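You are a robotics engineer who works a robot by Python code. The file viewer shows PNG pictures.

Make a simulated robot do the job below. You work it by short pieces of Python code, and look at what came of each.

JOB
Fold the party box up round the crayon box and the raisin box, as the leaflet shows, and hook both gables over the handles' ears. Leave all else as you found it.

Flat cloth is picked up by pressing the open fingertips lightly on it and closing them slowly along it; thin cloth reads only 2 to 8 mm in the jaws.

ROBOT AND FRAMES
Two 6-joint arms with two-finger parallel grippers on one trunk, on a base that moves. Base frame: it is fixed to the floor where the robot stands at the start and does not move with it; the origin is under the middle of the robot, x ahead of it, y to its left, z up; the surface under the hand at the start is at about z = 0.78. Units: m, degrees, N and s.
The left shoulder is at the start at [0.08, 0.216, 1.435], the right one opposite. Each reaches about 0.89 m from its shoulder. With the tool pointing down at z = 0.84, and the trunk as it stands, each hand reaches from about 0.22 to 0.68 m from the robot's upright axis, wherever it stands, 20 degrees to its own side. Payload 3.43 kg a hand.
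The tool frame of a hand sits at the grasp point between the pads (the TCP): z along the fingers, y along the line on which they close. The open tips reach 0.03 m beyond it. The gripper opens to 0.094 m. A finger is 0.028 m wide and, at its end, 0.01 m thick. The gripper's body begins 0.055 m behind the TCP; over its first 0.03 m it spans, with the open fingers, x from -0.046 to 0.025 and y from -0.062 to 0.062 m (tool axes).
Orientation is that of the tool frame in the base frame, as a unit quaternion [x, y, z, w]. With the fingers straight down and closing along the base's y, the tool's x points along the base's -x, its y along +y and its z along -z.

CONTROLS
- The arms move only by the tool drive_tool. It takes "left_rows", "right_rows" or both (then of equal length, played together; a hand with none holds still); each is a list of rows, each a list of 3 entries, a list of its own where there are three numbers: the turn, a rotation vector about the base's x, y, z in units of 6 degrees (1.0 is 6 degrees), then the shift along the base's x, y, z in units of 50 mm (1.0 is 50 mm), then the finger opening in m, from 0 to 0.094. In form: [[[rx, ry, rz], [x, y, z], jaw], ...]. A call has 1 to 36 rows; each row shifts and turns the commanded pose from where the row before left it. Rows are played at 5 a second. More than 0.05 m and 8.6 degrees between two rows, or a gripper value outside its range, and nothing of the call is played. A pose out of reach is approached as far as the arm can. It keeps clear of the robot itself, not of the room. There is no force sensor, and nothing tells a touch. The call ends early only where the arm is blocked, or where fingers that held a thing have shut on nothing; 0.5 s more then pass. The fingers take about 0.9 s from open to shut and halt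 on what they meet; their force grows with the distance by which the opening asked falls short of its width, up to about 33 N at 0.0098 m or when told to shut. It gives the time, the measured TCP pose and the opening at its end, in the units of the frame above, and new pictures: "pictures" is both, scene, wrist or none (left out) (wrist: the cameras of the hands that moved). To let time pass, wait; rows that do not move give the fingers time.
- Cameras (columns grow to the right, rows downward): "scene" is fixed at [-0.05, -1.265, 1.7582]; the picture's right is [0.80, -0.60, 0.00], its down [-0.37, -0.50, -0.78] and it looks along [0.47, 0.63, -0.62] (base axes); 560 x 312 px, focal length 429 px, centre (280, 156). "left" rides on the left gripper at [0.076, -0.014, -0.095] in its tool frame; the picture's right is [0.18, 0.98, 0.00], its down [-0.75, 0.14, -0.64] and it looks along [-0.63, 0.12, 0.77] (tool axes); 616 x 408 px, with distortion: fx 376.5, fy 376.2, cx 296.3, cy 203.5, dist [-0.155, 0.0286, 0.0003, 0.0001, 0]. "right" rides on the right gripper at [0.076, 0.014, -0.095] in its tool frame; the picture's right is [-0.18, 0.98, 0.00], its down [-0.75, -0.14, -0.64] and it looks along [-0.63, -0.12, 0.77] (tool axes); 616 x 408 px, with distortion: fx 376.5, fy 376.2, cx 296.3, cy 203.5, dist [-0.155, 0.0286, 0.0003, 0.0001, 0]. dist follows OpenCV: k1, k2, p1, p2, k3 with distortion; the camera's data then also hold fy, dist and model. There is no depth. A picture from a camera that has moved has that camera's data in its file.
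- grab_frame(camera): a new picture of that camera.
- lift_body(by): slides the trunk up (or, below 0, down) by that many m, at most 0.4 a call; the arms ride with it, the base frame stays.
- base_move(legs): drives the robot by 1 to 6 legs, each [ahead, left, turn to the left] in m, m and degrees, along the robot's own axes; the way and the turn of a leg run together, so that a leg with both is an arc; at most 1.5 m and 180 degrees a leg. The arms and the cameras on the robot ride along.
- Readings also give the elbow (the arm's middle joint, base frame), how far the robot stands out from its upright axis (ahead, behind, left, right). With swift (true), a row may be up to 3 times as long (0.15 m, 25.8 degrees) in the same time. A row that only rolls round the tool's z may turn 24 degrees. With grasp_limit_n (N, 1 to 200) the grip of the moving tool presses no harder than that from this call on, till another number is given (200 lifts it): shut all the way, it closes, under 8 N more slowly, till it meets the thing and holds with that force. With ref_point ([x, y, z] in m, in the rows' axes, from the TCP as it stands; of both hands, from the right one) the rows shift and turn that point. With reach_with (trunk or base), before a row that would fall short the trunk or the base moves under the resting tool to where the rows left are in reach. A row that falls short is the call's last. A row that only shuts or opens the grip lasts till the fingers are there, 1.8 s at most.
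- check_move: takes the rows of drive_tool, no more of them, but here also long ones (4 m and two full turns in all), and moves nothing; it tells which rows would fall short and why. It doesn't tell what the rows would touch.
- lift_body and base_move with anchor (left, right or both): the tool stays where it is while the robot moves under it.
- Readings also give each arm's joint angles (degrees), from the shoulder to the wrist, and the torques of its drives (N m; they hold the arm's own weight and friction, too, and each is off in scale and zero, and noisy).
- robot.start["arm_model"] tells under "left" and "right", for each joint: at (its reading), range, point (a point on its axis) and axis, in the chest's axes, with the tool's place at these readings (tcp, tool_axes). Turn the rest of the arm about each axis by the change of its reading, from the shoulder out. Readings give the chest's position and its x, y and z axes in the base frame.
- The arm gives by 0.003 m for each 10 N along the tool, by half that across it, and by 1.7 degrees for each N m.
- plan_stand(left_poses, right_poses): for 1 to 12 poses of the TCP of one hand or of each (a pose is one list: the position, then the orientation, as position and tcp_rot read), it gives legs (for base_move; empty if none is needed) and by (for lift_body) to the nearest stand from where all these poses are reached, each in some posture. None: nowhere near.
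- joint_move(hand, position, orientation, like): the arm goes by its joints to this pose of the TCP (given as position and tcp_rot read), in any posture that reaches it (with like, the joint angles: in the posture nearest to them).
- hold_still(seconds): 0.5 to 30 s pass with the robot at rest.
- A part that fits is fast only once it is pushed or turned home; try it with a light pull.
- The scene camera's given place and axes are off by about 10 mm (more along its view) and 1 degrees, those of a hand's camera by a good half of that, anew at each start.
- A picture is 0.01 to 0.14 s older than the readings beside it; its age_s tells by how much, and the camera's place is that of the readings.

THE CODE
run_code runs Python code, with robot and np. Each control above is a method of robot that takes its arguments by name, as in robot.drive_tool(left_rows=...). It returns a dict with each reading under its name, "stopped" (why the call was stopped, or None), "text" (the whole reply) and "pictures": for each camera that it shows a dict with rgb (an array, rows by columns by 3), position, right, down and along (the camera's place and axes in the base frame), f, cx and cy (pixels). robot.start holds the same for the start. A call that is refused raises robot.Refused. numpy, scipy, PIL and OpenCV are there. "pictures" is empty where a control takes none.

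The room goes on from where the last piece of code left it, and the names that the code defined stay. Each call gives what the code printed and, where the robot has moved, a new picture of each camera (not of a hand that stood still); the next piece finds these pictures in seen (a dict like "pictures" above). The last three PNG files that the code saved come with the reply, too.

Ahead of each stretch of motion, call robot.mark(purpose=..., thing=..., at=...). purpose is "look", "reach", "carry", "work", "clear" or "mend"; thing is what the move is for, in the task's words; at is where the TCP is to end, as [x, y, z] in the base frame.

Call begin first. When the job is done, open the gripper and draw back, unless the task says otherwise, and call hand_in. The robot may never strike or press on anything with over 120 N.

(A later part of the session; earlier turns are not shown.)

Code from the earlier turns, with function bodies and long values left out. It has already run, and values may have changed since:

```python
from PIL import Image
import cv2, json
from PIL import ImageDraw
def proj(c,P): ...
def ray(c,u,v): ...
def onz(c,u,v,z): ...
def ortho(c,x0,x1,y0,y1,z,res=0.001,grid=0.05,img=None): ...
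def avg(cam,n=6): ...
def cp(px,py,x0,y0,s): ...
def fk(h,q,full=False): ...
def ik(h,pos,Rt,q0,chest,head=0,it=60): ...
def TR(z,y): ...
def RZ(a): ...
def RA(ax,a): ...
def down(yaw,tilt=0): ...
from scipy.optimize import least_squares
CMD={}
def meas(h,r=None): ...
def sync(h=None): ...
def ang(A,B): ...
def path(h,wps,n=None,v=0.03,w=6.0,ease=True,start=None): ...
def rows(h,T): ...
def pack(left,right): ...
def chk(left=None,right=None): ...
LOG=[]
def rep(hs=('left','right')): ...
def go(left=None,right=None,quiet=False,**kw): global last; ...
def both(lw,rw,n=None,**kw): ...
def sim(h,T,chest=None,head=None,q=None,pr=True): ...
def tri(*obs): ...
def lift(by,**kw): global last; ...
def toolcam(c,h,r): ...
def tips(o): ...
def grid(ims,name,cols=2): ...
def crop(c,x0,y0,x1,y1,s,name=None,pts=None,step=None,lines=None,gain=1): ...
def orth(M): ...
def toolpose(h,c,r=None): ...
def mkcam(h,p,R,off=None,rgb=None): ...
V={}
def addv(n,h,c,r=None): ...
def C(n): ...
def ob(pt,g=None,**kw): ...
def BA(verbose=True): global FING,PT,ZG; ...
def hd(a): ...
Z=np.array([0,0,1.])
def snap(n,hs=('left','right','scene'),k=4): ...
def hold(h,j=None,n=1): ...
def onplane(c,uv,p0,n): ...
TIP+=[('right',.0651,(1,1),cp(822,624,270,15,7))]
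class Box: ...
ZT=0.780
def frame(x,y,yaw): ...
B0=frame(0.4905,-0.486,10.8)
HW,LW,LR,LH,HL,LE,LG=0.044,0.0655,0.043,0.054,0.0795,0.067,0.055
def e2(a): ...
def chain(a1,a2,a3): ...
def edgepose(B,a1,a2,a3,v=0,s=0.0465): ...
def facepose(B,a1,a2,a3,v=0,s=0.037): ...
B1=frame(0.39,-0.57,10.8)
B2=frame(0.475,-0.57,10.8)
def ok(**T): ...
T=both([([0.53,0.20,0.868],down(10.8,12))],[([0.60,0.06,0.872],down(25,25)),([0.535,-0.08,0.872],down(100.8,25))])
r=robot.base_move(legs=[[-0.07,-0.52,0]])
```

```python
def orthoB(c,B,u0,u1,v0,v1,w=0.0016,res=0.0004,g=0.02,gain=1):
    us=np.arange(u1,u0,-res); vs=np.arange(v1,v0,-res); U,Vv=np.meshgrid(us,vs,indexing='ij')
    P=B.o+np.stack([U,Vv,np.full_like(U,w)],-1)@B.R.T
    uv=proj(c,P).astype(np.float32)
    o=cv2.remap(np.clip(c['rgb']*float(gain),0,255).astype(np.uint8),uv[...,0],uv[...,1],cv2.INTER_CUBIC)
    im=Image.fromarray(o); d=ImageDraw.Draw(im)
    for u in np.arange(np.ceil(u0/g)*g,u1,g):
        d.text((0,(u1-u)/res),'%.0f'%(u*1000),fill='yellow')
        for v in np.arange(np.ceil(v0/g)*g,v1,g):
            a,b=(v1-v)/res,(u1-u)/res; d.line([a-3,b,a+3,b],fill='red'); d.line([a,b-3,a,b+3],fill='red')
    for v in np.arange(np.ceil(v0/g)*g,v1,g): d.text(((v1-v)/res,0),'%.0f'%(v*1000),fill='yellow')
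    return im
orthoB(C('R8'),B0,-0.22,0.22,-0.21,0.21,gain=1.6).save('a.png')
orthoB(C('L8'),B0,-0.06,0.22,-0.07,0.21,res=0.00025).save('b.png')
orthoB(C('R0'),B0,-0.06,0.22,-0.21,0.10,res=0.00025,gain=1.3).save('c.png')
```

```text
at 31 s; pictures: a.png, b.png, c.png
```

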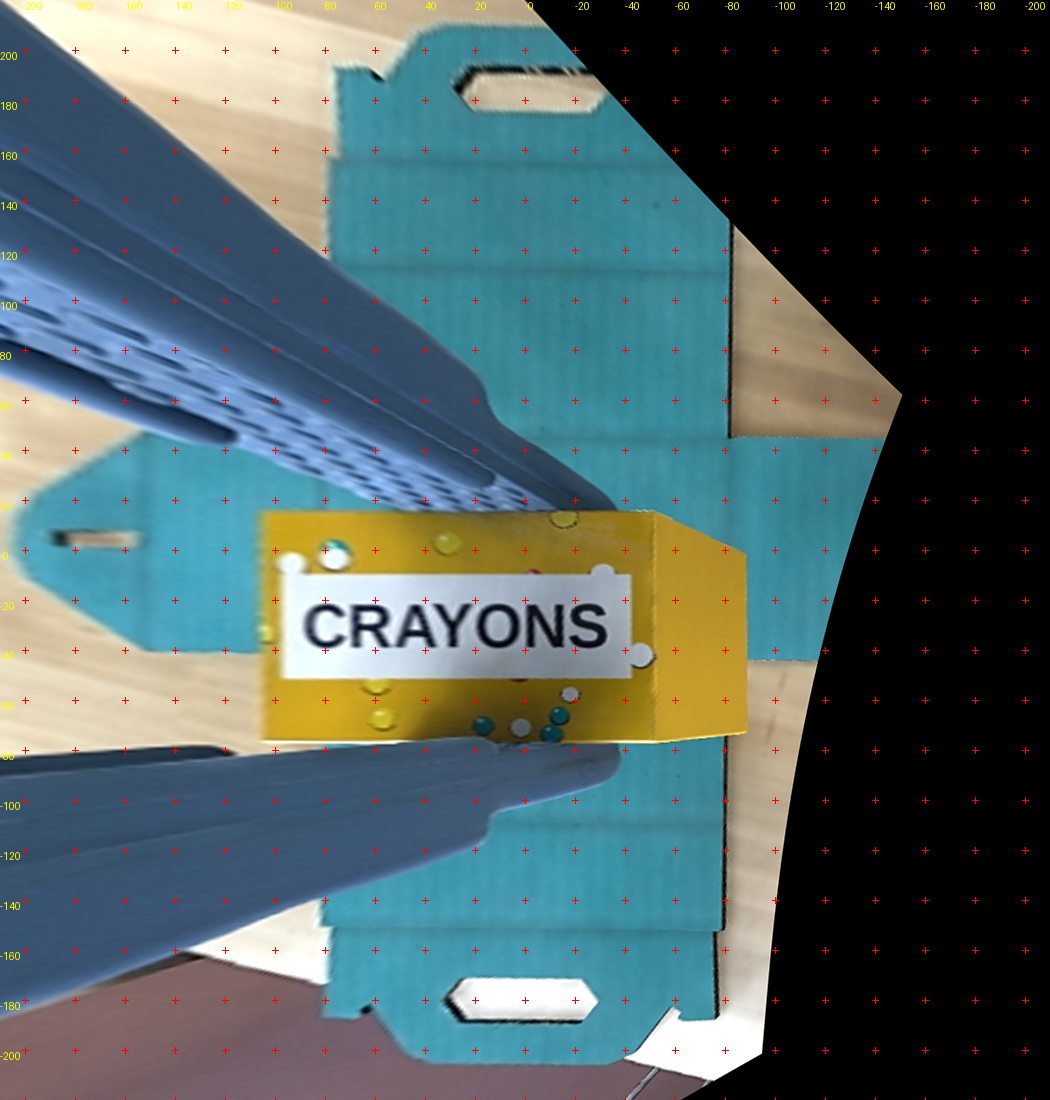

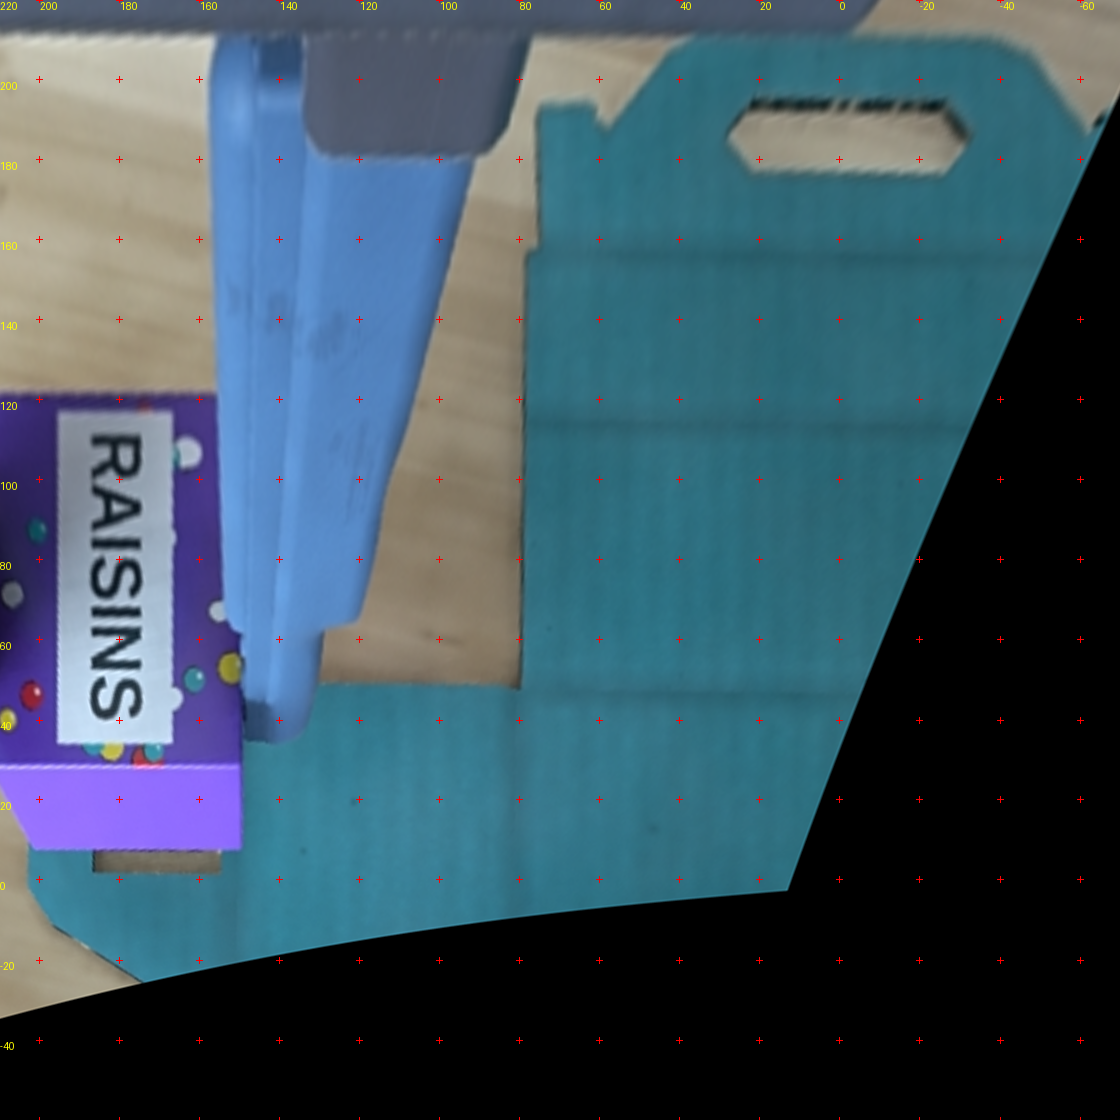

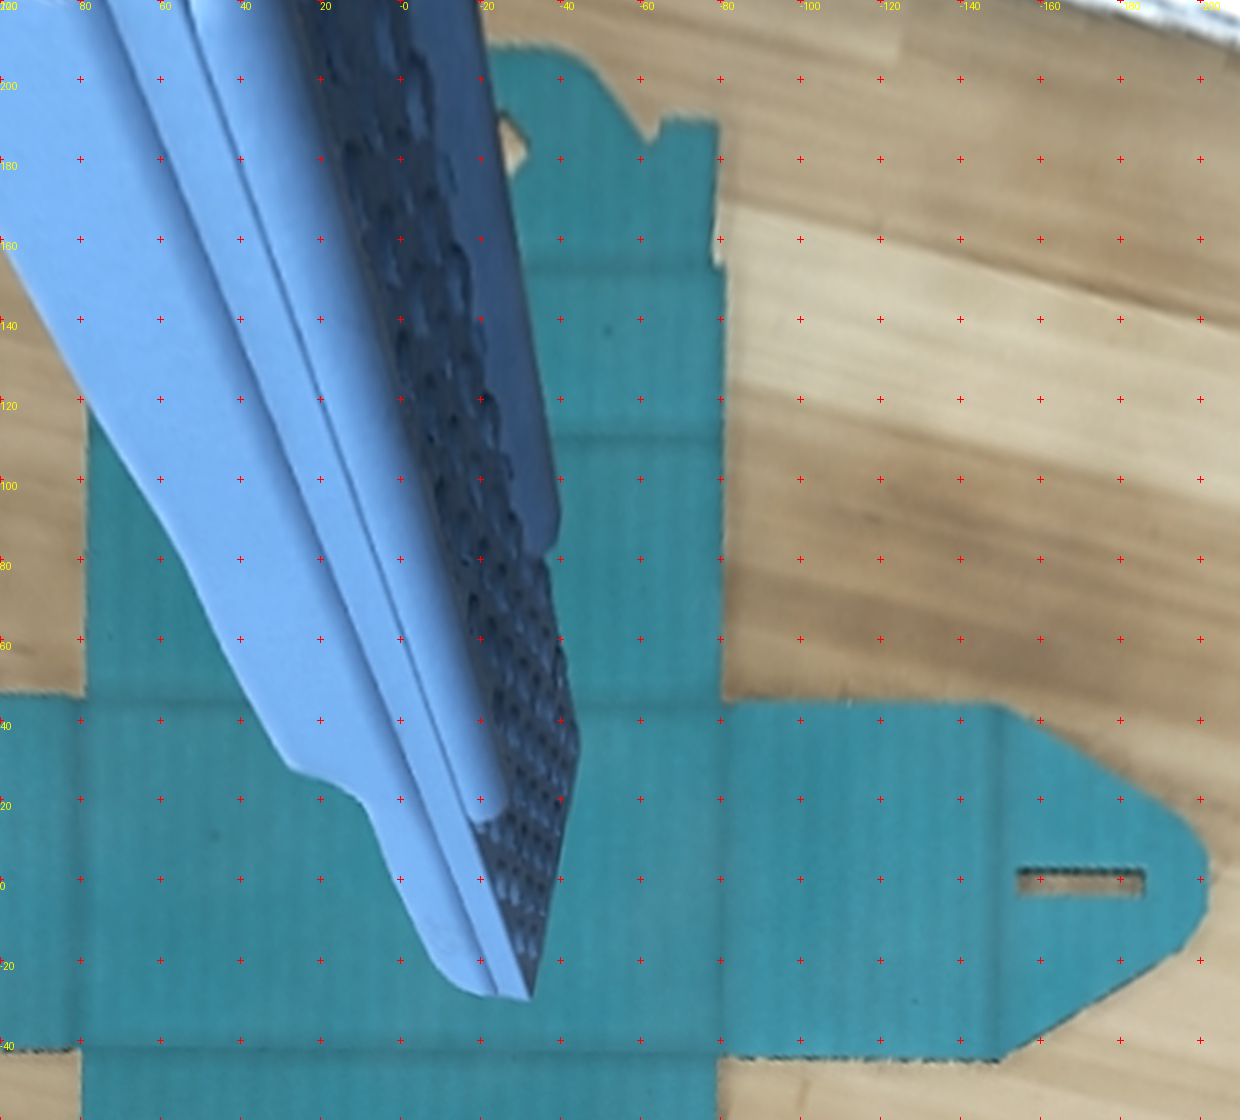

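```python
B0=frame(0.4925,-0.4857,10.2)
HW,LW,LR,LH,HL,LE,LG=0.0432,0.067,0.0425,0.0545,0.0805,0.0695,0.0525
pL=B0.P(-0.004,0.043,0.0425); RL=down(10.2,12)
T=dict(left=path('left',[(pL+[0,0.02,0.03],RL),(pL,RL)],v=0.022))
T['left']+=[[pL,RL,0],[pL,RL,0.052]]
ok(**T)
robot.mark(purpose='carry',thing='raisin box',at=pL.tolist())
go(**T); snap(9)
```

```text
left maxerr 0.0000 min [ -19.   12.    0.   91.   -6. -106.   14.] max [ -5.  16.   0. 105.  -3. -96.  28.] step 2.0 elbow zmin 0.960 end [-19.  16.   0.  91.  -6. -96.  28.]
t 33.8 chest [-0.0691, -0.5226, 1.3058]
left p [ 0.4801 -0.4437  0.8213] err mm [-0.8  0.4 -1.2] rot [-0.06  0.24  0.06] open 0.0522 q [-18.8, 16.2, 0.0, 90.3, -5.6, -95.9, 27.8] tq [0.72, 12.94, 0.32, 7.85, -0.05, 0.39, -0.01]
at 34 s; pictures: scene, left
```

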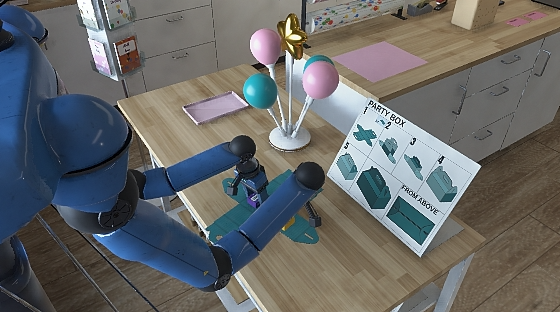

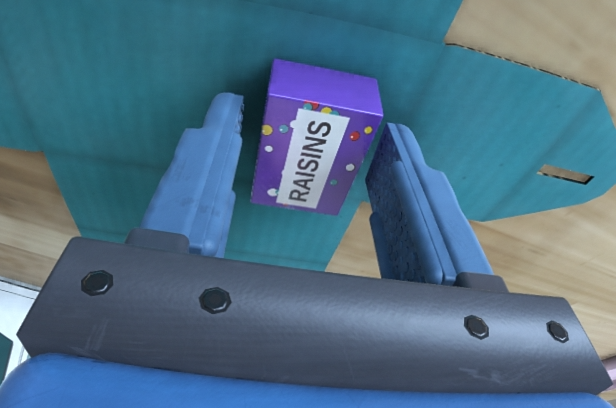

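```python
RH=down(10.2-90,20)
TL=path('left',[(pL+0.032*Z,RL,0.052),(B0.P(0,0.10,0.075),down(-25,16),0.052),(B0.P(0,0.116,0.052),RH,0.052),(B0.P(0,0.116,0.039),RH,0.052)],w=6.5)
pR=B0.P(0,-0.026-0.011,0.0425); RR=down(100.2,25)
TR_=hold('right',n=8)+path('right',[(pR+[0,-0.012,0.025],RR),(pR,RR)],n=len(TL)-8)+[[pR,RR,0],[pR,RR,0.06]]
ok(left=TL,right=TR_)
robot.mark(purpose='carry',thing='crayon box',at=pR.tolist())
go(left=TL,right=TR_); snap(10)
```

```text
left maxerr 0.0001 min [ -19.   12.    0.   89.   -6. -103.  -76.] max [  0.  17.   0. 101.  20. -98.  27.] step 7.0 elbow zmin 0.959 end [   0.   16.    0.   89.   20. -101.  -76.]
right maxerr 0.0001 min [ -14.   21.    0.   70.   25. -110.  -85.] max [ -6.  27.   0.  90.  27. -95. -82.] step 2.0 elbow zmin 0.980 end [-14.  27.   0.  70.  25. -95. -83.]
t 39.0 chest [-0.0692, -0.5224, 1.3058]
left p [ 0.4704 -0.3707  0.8185] err mm [-1.6  0.8 -0.5] rot [0.2  0.02 0.1 ] open 0.0522 q [0.4, 15.5, 0.0, 89.3, 19.9, -100.6, -75.9] tq [0.58, 13.25, 0.2, 7.6, 0.41, 0.22, 0.02]
right p [ 0.4979 -0.5196  0.8233] err mm [-1.2  2.5  0.8] rot [-0.09  0.1  -0.21] open 0.0602 q [-14.6, 27.5, 0.0, 70.6, 25.0, -95.5, -82.3] tq [-1.5, 16.3, 0.02, 6.87, 0.46, 0.03, -0.07]
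at 39 s; pictures: scene, right, left
```

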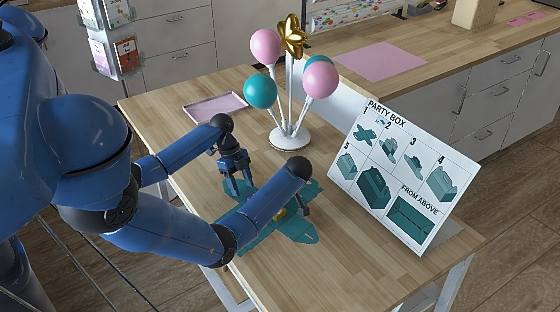

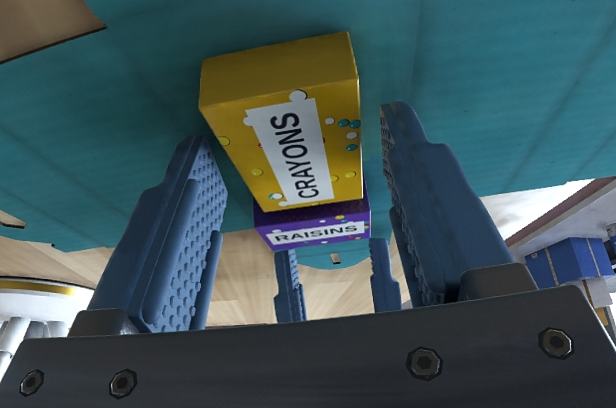

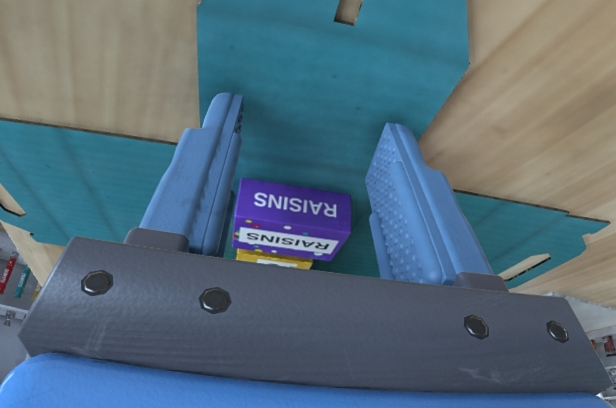

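```python
def resync(h,n):
    _,p,R,_=V[h[0].upper()+str(n)]; print(h,'resync by',((p-CMD[h][0])*1000).round(1)); CMD[h][0]=p.copy()
resync('left',10); resync('right',10)
B1=frame(0.39,-0.57,10.2)
pH=B0.P(0,0.116,0.0330)
TR_=path('right',[(CMD['right'][0]+[0.002,0,0.03],down(100.2,22),0.06),(B1.P(0.199,0,0.065),down(100.2,0),0.02)])
TL=path('left',[(pH,RH)],n=6)
ok(left=TL,right=TR_)
robot.mark(purpose='reach',thing='party box',at=pH.tolist())
go(left=TL,right=TR_); snap(11); print(V['L11'][1]-CMD['left'][0],V['R11'][1]-CMD['right'][0])
```

```text
left resync by [-1.   1.8 -0.4]
right resync by [-0.5  2.3  0.5]
left maxerr 0.0000 min [   0.   15.    0.   88.   20. -100.  -76.] max [   1.   15.    0.   89.   20. -100.  -76.] step 0.0 elbow zmin 0.967 end [   0.   15.    0.   88.   20. -100.  -76.]
right maxerr 0.0001 min [ -19.   28.    0.   42.    0. -101.  -81.] max [-15.  47.   0.  75.  24. -90. -79.] step 9.0 elbow zmin 1.003 end [-19.  47.   0.  42.   0. -90. -81.]
t 41.5 chest [-0.0696, -0.5221, 1.3048]
left p [ 0.4722 -0.3709  0.8147] err mm [0.2 0.6 1.7] rot [ 0.3  -0.04  0.19] open 0.0521 q [0.1, 15.5, 0.0, 88.7, 19.7, -99.9, -75.9] tq [-0.44, 11.14, 0.15, 5.85, 0.48, 0.2, -0.01]
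right p [ 0.5855 -0.5349  0.8473] err mm [-0.4 -0.1  2.3] rot [-0.24 -0.1   0.03] open 0.024 q [-19.3, 47.4, 0.0, 42.9, -0.2, -90.3, -80.7] tq [-1.8, 20.24, 0.09, 7.24, -0.14, -0.18, 0.02]
[0.0005 0.0004 0.0021] [-0.0004 -0.0002  0.0014]
at 41 s; pictures: scene, right
```

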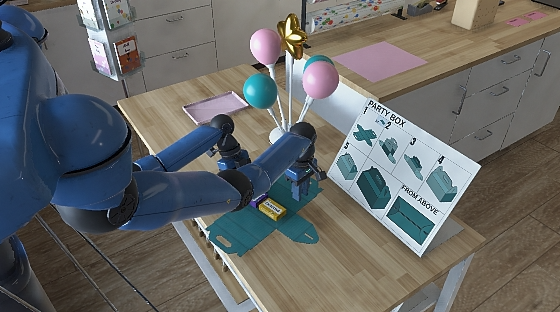

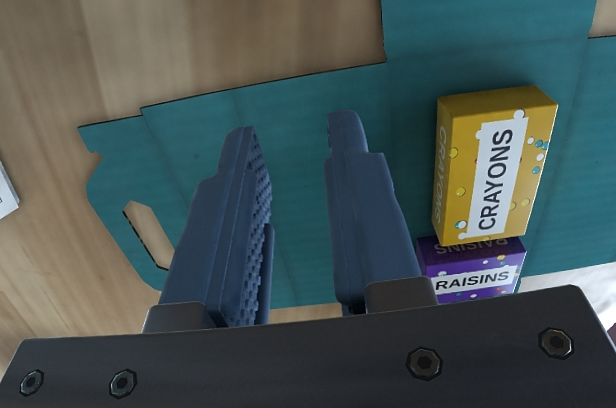

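```python
pH=B1.P(0,0.116,0.0328)
TL=path('left',[(pH,RH)],n=14)
ok(left=TL)
robot.mark(purpose='work',thing='party box',at=pH.tolist())
go(left=TL); snap(12); print(V['L12'][1]-CMD['left'][0],V['R12'][1]-CMD['right'][0]); rep(['right'])
crop(C('R12'),0,0,616,408,2,'a.png',gain=1.4)
```

```text
left maxerr 0.0001 min [ -13.    1.    0.   89.   19. -100.  -76.] max [ -0.  15.   0. 107.  20. -99. -62.] step 2.0 elbow zmin 0.943 end [-13.   1.   0. 107.  19. -99. -62.]
t 44.7 chest [-0.0695, -0.522, 1.3048]
left p [ 0.3693 -0.4554  0.8146] err mm [-0.2  0.4  1.8] rot [ 0.4  -0.27  0.23] open 0.0525 q [-13.5, 0.9, 0.0, 107.3, 18.0, -99.1, -62.1] tq [-1.22, 5.27, 0.55, 5.7, 0.58, -0.15, 0.07]
[0.0004 0.0007 0.0022] [-0.0002  0.      0.0011]
right p [ 0.5857 -0.5347  0.847 ] err mm [-0.2  0.1  2. ] rot [-0.24 -0.1   0.03] open 0.0199 q [-19.3, 47.4, 0.0, 42.8, -0.2, -90.2, -80.7] tq [-1.34, 20.48, -0.01, 7.08, -0.06, -0.09, -0.05]
at 45 s; pictures: scene, right, left, a.png
```

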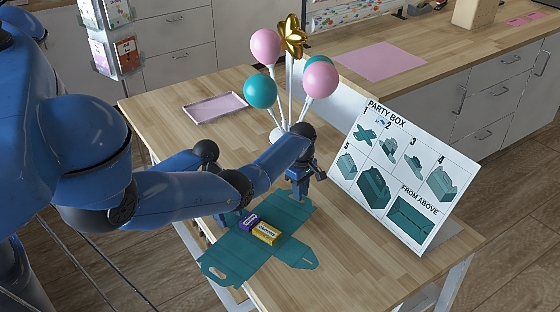

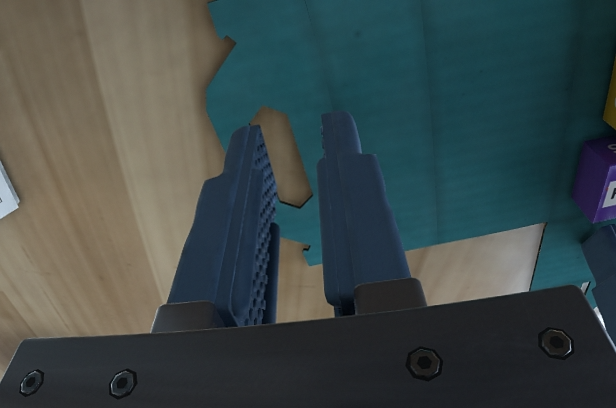

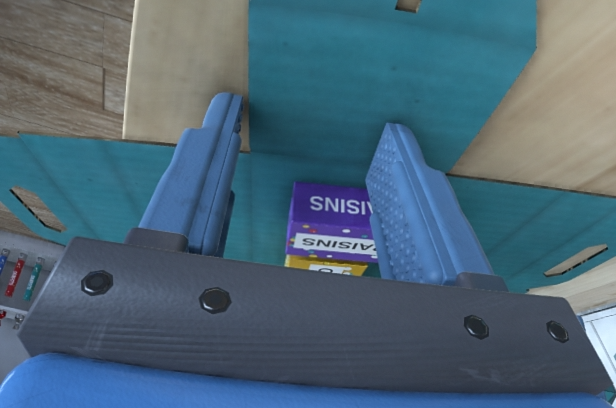

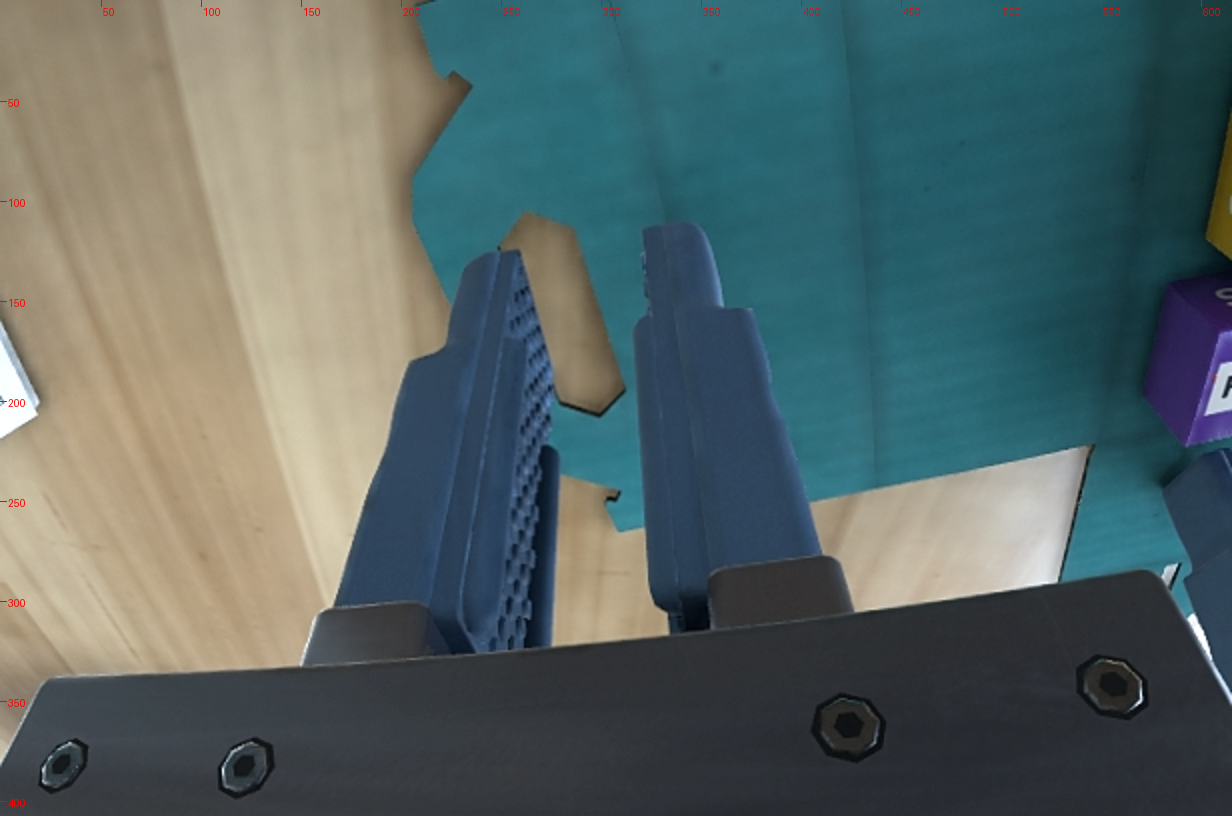

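```python
HOUT=[(0,.077),(.0375,.077),(.0375,.0625),(.0315,.0615),(.033,.0575),(.051,.045),(.0545,.037)]
HOUT=HOUT+[(s,-v) for s,v in HOUT[::-1]]
HOLE=[(.021,.024),(.030,.030),(.039,.024),(.039,-.024),(.030,-.030),(.021,-.024),(.021,.024)]
GOUT=[(0,.0445),(.046,.016),(.0525,.0055),(.0525,-.0055),(.046,-.016),(0,-.0445)]
SLOT=[(.0045,.0035),(.0365,.0035),(.0365,-.0035),(.0045,-.0035),(.0045,.0035)]
W0=0.0018
def sideP(B,sg,a,pan,s,v):
    q=np.array([HW,W0]); h=a[0]
    if pan>=1: q=q+LW*e2(h); h+=a[1]
    if pan>=2: q=q+LR*e2(h); h-=a[2]
    q=q+s*e2(h); return B.P(sg*q[0],v,q[1])
def endP(B,sg,b,pan,s,u):
    q=np.array([HL,W0]); h=b[0]
    if pan>=1: q=q+LE*e2(h); h+=b[1]
    q=q+s*e2(h); return B.P(u,sg*q[0],q[1])
def model(B,far=(0,0,0),near=(0,0,0),le=(0,0),ri=(0,0)):
    L=[]
    for sg,a in [(1,far),(-1,near)]:
        if a is None: continue
        for pan,l in [(0,LW),(1,LR)]: L.append([sideP(B,sg,a,pan,s,v) for s,v in [(0,.0795),(l,.0795),(l,-.0795),(0,-.0795),(0,.0795)]])
        for O in (HOUT,HOLE): L.append([sideP(B,sg,a,2,s,v) for s,v in O])
    for sg,b in [(1,le),(-1,ri)]:
        if b is None: continue
        L.append([endP(B,sg,b,0,s,u) for s,u in [(0,.0445),(LE,.0445),(LE,-.0445),(0,-.0445),(0,.0445)]])
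        for O in (GOUT,SLOT): L.append([endP(B,sg,b,1,s,u) for s,u in O])
    return L
def dens(L): return np.concatenate([np.linspace(a,b,8) for a,b in zip(L[:-1],L[1:])])
def over(v,L,name=None,box=None,s=2,gain=1.2):
    c=C(v); box=box or (0,0,c['rgb'].shape[1],c['rgb'].shape[0]); out=[]
    for l in L:
        P=dens(l); d=P-c['position']; good=(d@c['along'])>0.55*np.linalg.norm(d,axis=1); uv=proj(c,P)
        out+=[uv[i:i+2] for i in range(len(P)-1) if good[i] and good[i+1]]
    return crop(c,*box,s,name,lines=out,gain=gain)
orthoB(C('R12'),B1,0.0,0.24,-0.1,0.16,w=W0,res=0.00025,gain=1.5).save('a.png')
orthoB(C('L12'),B1,-0.2,0.24,-0.1,0.2,w=W0,res=0.0004).save('b.png')
over('R11',model(B0),'c.png',gain=1.5)
```

```text
at 45 s; pictures: a.png, b.png, c.png
```

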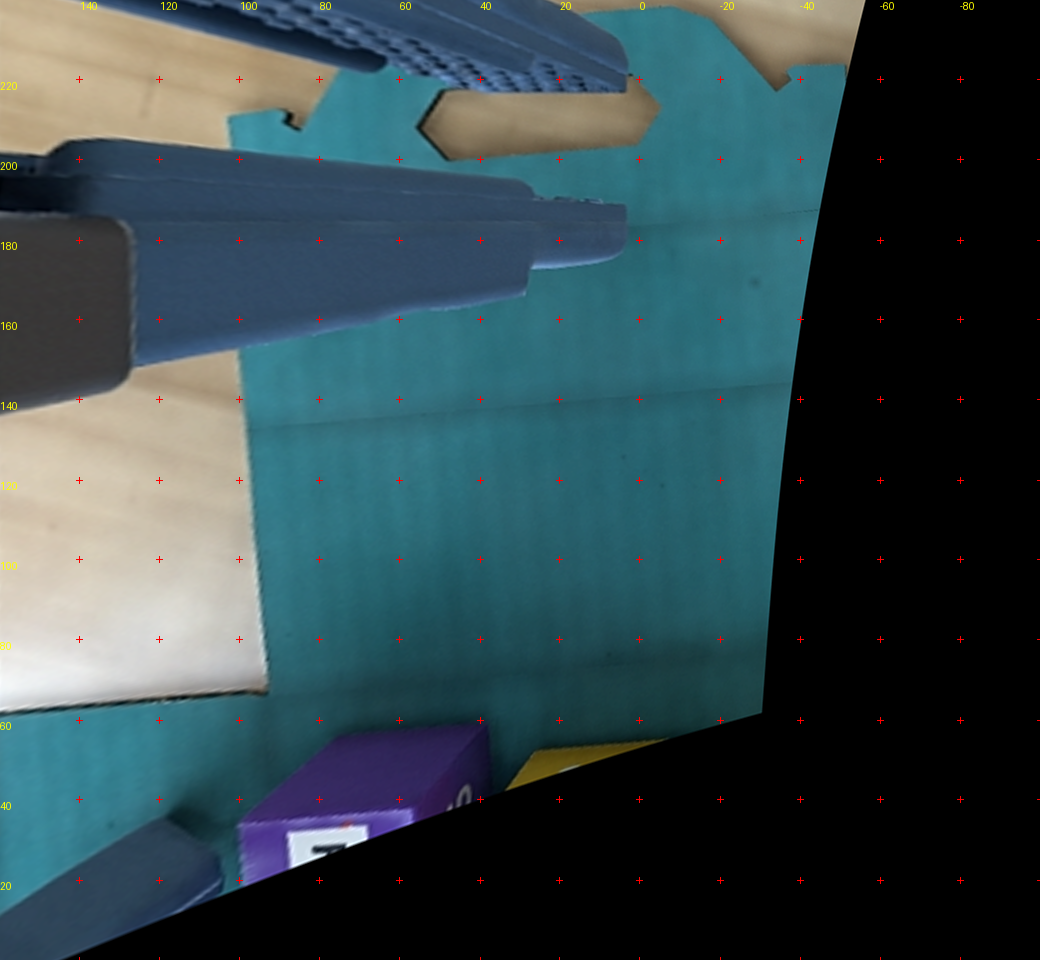

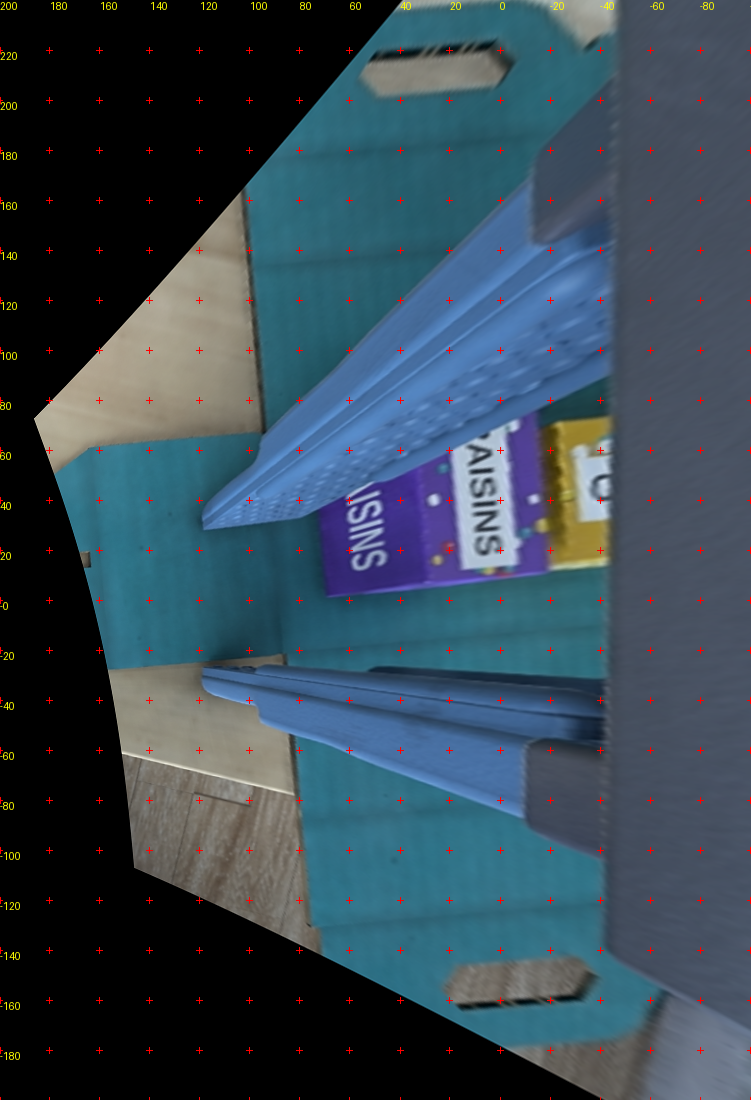

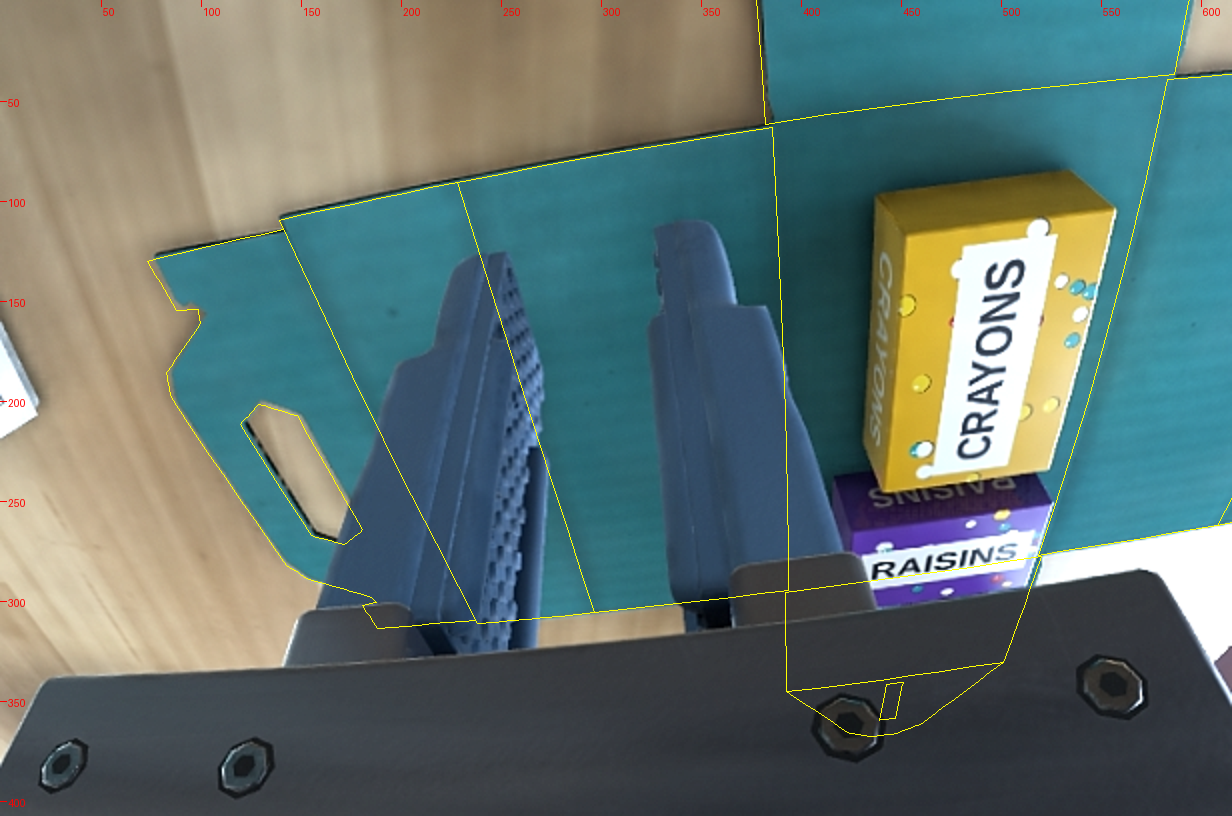

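```python
o=B1.P(0.029,0.0096,0); Bn=frame(o[0],o[1],15.1); print(o)
B1=frame(0.385,-0.574,15.1); RH=down(15.1-90,20)
pH0=Bn.P(0,0.117,0.0325); pH=B1.P(0,0.117,0.0325)
TL=path('left',[(CMD['left'][0]+[0.002,0,0.009],),(pH0+0.009*Z,RH),(pH0,RH)],n=7)+[[pH0,RH,0.052]]
TL+=path('left',[(pH,RH)],n=10,start=TL[-1])
TR_=path('right',[(B1.P(0.1993,0,0.047),down(105.1,0),0.023)],n=8)
ok(left=TL,right=TR_)
robot.mark(purpose='mend',thing='party box',at=pH.tolist())
go(left=TL,right=TR_); snap(13); print(V['L13'][1]-CMD['left'][0],V['R13'][1]-CMD['right'][0])
over('R13',model(B1),'a.png',gain=1.5); over('L13',model(B1),'b.png')
```

```text
[ 0.4168 -0.5554  0.78  ]
left maxerr 0.0001 min [ -15.   -2.    0.  105.   17. -101.  -62.] max [-11.   3.   0. 110.  19. -97. -56.] step 1.0 elbow zmin 0.942 end [-15.  -2.   0. 110.  17. -97. -56.]
right maxerr 0.0000 min [-21.  47.   0.  40.   0. -90. -84.] max [-19.  47.   0.  42.   0. -87. -81.] step 1.0 elbow zmin 1.085 end [-21.  47.   0.  40.   0. -87. -84.]
t 48.6 chest [-0.0693, -0.522, 1.3048]
left p [ 0.357  -0.4614  0.8142] err mm [ 2.5 -0.4  1.7] rot [-0.28 -0.26  0.05] open 0.0519 q [-15.0, -1.8, 0.0, 110.2, 17.5, -97.5, -56.2] tq [-1.29, 3.69, 0.24, 4.82, 0.49, -0.3, 0.02]
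right p [ 0.5762 -0.5219  0.8277] err mm [-1.2  0.2  0.7] rot [-0.25  0.05 -0.15] open 0.023 q [-20.7, 46.9, 0.0, 40.4, -0.3, -87.3, -84.0] tq [-1.45, 20.42, 0.0, 6.93, -0.08, -0.08, -0.05]
[0.0028 0.0001 0.0022] [-0.0009 -0.0009  0.    ]
at 49 s; pictures: scene, right, left, a.png, b.png
```

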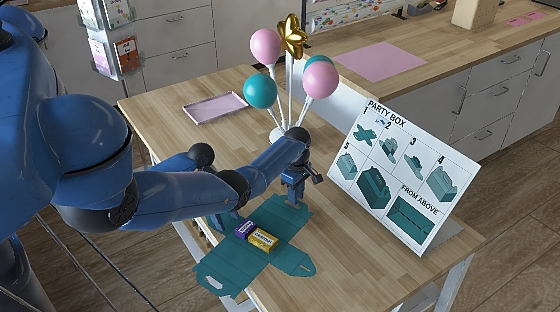

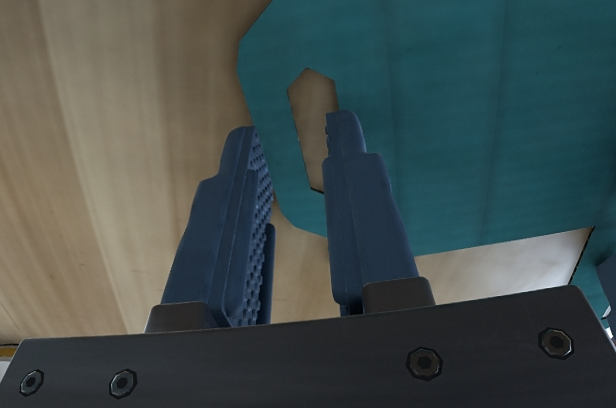

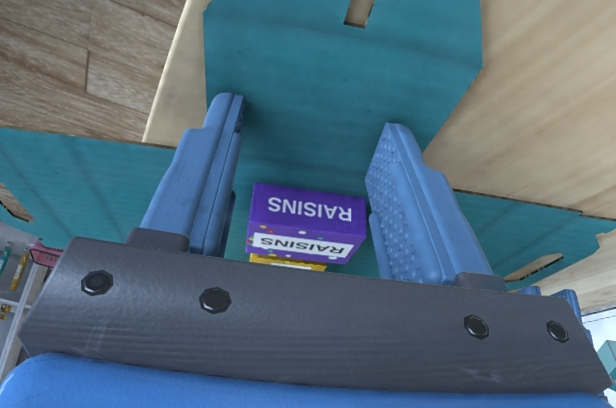

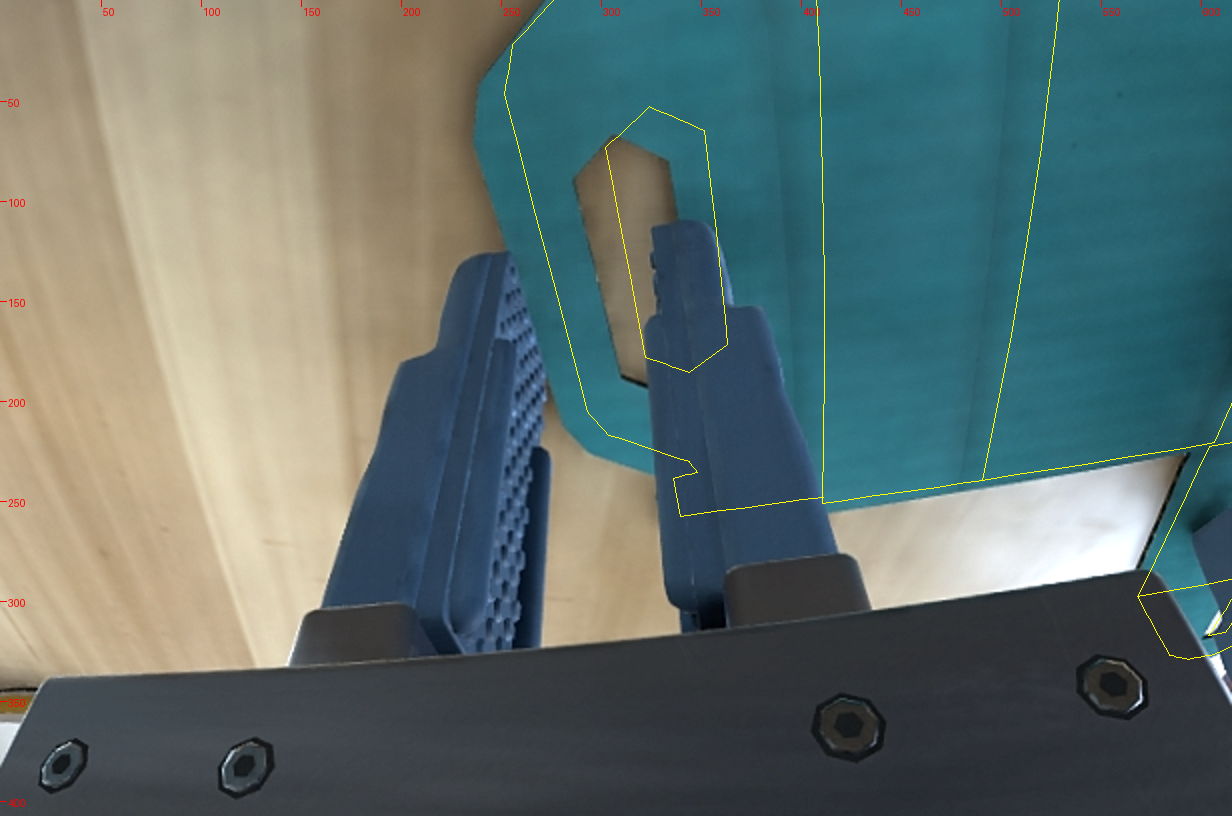

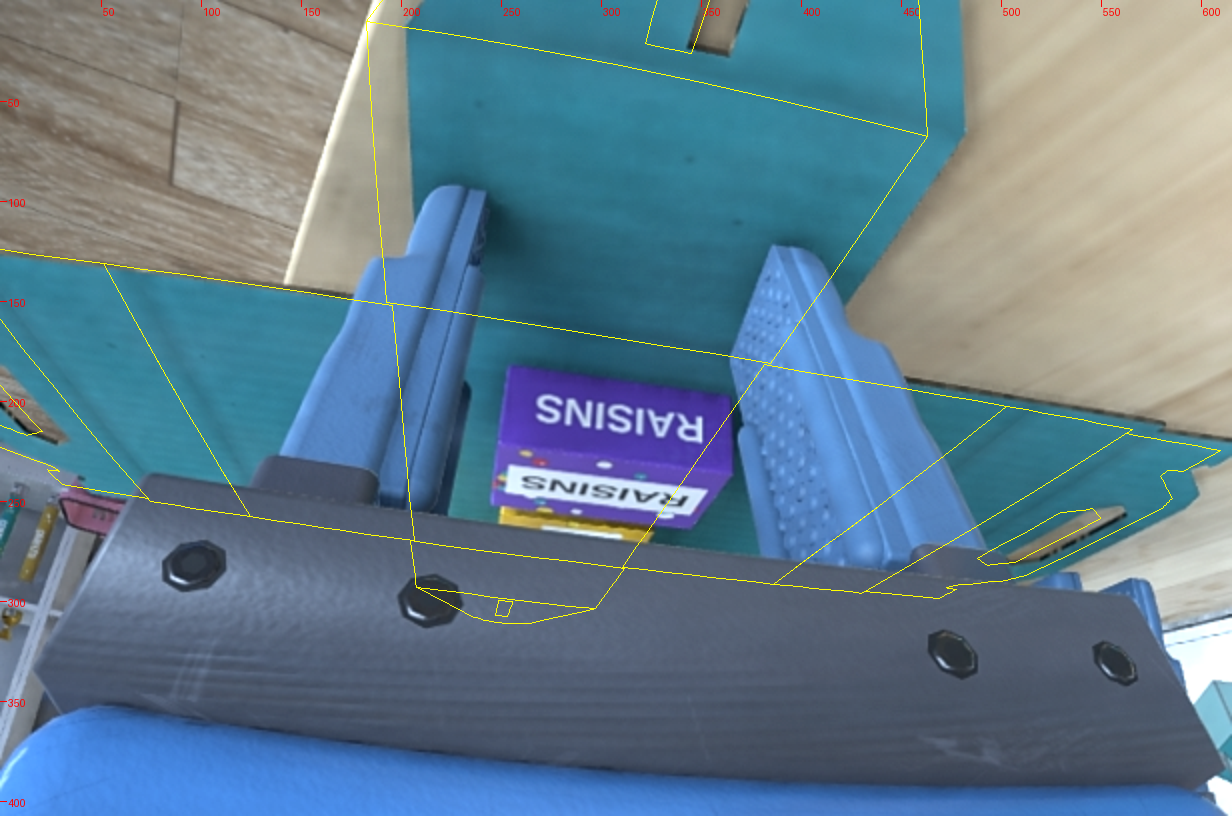

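```python
def fitB(B,obs):
    def f(x):
        b=frame(*x); return np.concatenate([proj(C(v),b.P(u,vv,W0))-uv for v,(u,vv),uv in obs])
    s=least_squares(f,[B.o[0],B.o[1],B.yaw],x_scale=[1e-3,1e-3,.3]); print(s.x,s.fun.round(1)); return frame(*s.x)
def h2(x,y): return cp(x,y,0,0,2)
U0=HW+LW+LR
B1=fitB(B1,[('R13',(U0+.030,-.030),h2(614,136)),('R13',(U0+.039,-.024),h2(573,181)),('R13',(U0+.021,-.024),h2(669,160)),('R13',(U0+.039,.024),h2(620,380)),('R13',(U0+.0545,-.037),h2(474,138)),('R13',(.0445,.0795),h2(1190,453))])
Bl=fitB(B1,[('L13',(.0035,.1545),h2(730,56)),('L13',(-.0035,.1545),h2(687,48)),('L13',(.0445,.150),h2(966,132)),('L13',(U0,.0795),h2(1165,426))])
over('R13',model(B1),'a.png',box=(200,0,420,260),s=4,gain=1.5)
```

```text
[ 0.3911 -0.5708 16.2046] [ 0.1  2.3 -0.1 -0.1 -0.1  1.   0.6 -0.1 -0.7 -2.8  0.4 -0.2]
[ 0.3939 -0.5705 16.4843] [ 0.8 -0.2 -0.8 -0.8 -0.3  1.4  0.4 -0.5]
at 49 s; pictures: a.png
```

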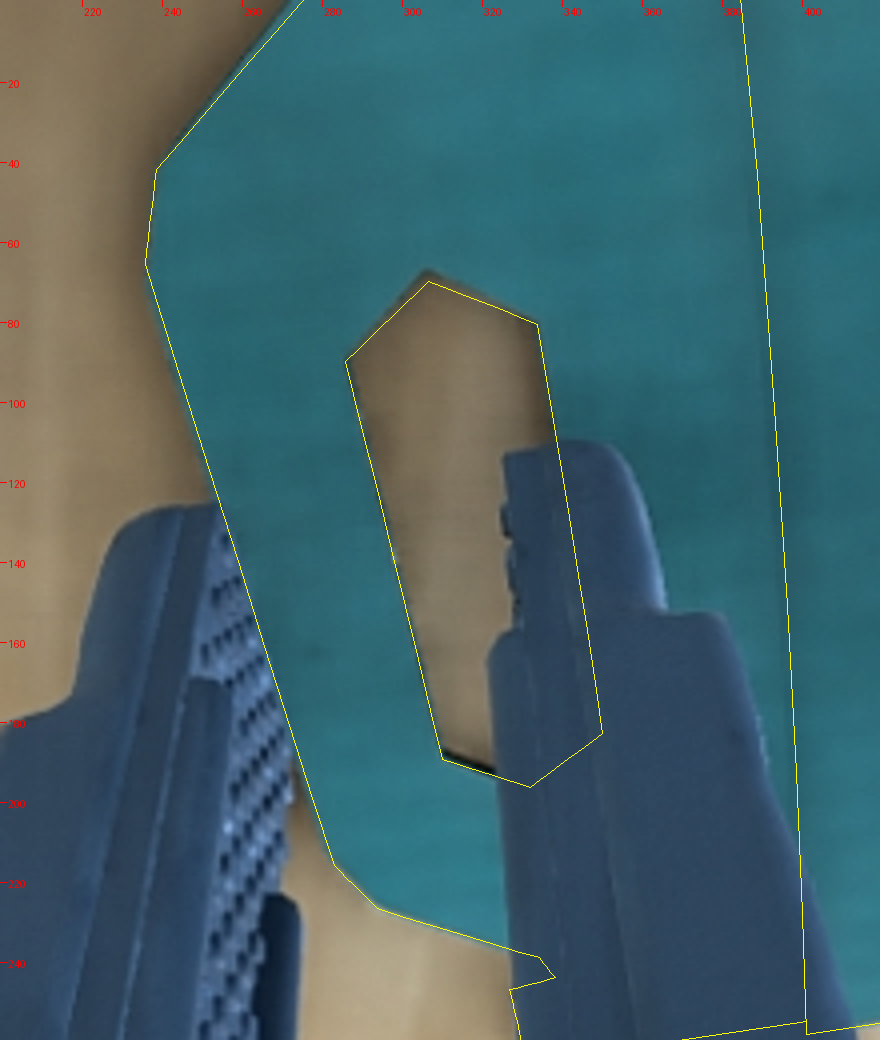

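```python
pE=B1.P(0.1993,0,0.0292); RE=down(B1.yaw+90)
TR_=path('right',[(pE+0.009*Z,RE,0.023),(pE,RE,0.023)],n=7)
ok(right=TR_)
robot.mark(purpose='reach',thing='party box handle',at=pE.tolist())
go(right=TR_); snap(14); print(V['R14'][1]-CMD['right'][0])
over('R14',model(B1),'a.png',box=(200,0,420,260),s=4,gain=1.5)
```

```text
right maxerr 0.0000 min [-21.  48.   0.  27.   0. -86. -85.] max [-21.  52.   0.  38.   0. -79. -84.] step 3.0 elbow zmin 1.089 end [-21.  52.   0.  27.   0. -79. -85.]
t 50.3 chest [-0.0694, -0.522, 1.3048]
right p [ 0.5832 -0.5154  0.8103] err mm [ 0.7 -0.2  1.1] rot [-0.34  0.11 -0.36] open 0.023 q [-21.1, 51.7, 0.0, 27.7, -0.3, -79.6, -84.5] tq [-1.42, 21.38, 0.02, 6.72, -0.06, 0.04, -0.03]
[-0.0001 -0.0005  0.0001]
at 50 s; pictures: scene, right, a.png
```

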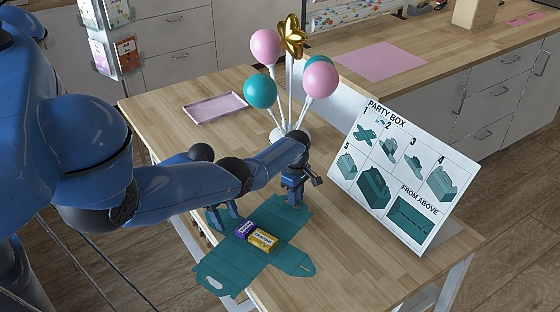

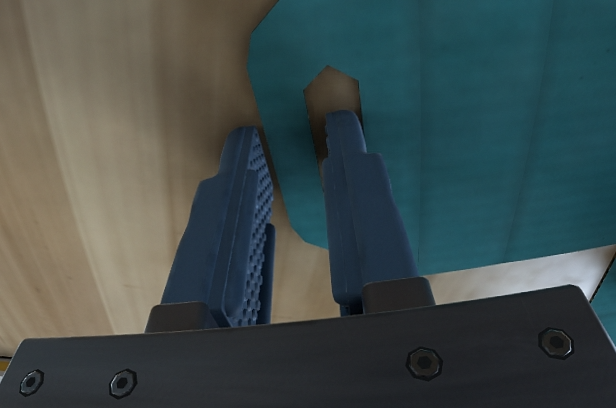

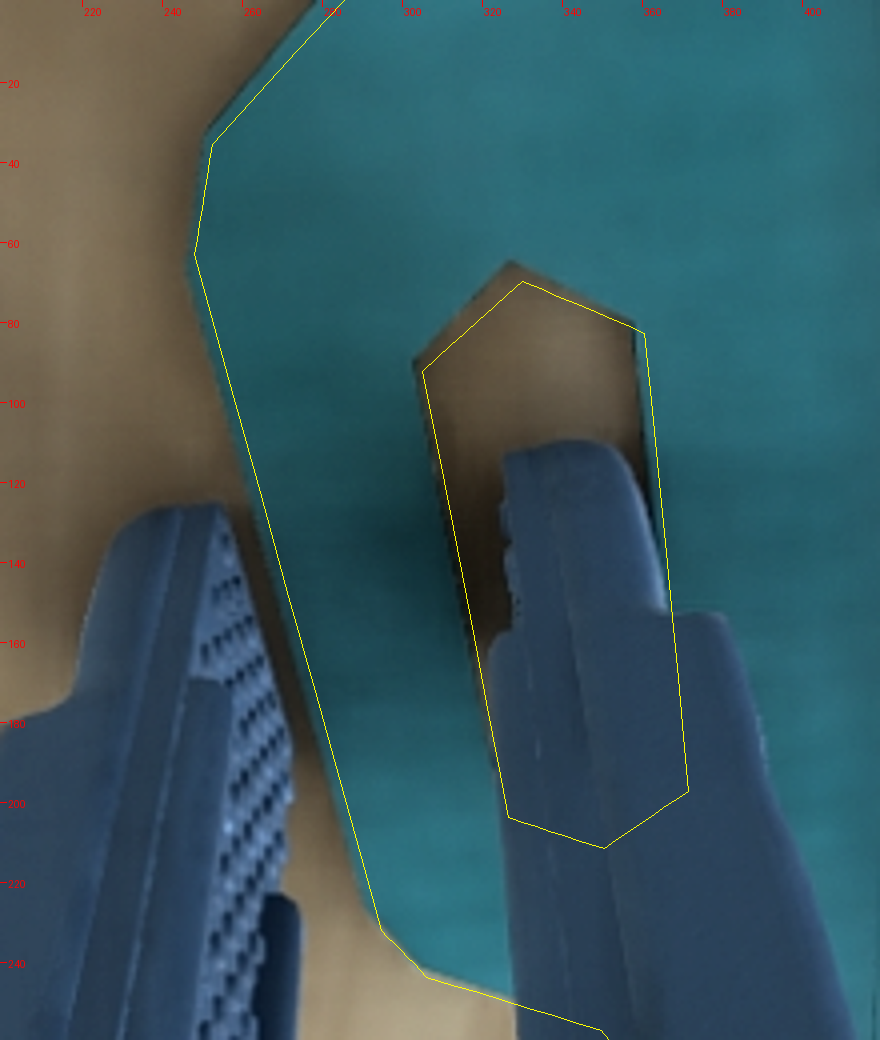

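```python
pE=B1.P(0.1998,0,0.0278); RE=RA([1,0,0],0.3)@down(B1.yaw+90.3)
go(right=[[pE,RE,0.023]]*2); snap(15,('right',)); print(V['R15'][1]-CMD['right'][0])
```

```text
t 50.9 chest [-0.0699, -0.5221, 1.3049]
right p [ 0.5835 -0.5151  0.8103] err mm [ 0.5 -0.   2.5] rot [-0.18 -0.23 -0.08] open 0.023 q [-21.1, 51.4, 0.0, 28.3, 0.0, -79.4, -85.2] tq [-1.75, 19.83, 0.01, 5.72, -0.09, 0.05, 0.0]
[-0.0001 -0.0004  0.0018]
at 51 s; pictures: scene
```

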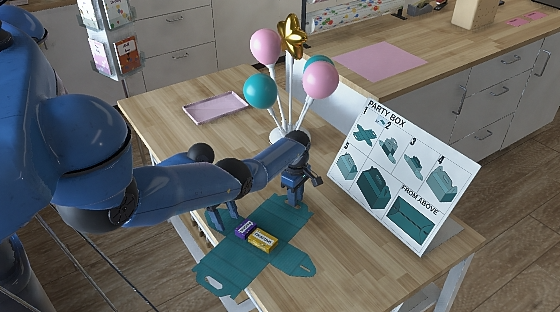

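```python
go(right=[[pE,RE,0.0]]*3,grasp_limit_n=9); snap(16,('right',))
over('R16',model(B1),'a.png',box=(200,0,420,260),s=4,gain=1.6)
```

```text
t 52.4 chest [-0.0699, -0.5221, 1.3048]
right p [ 0.584  -0.5142  0.8105] err mm [1.  0.9 2.7] rot [-0.21 -0.07 -0.08] open 0.0154 q [-21.0, 52.0, 0.0, 27.1, 0.1, -79.0, -85.2] tq [-1.72, 19.77, -0.15, 5.83, -0.04, 0.03, -0.05]
at 52 s; pictures: scene, right, a.png
```

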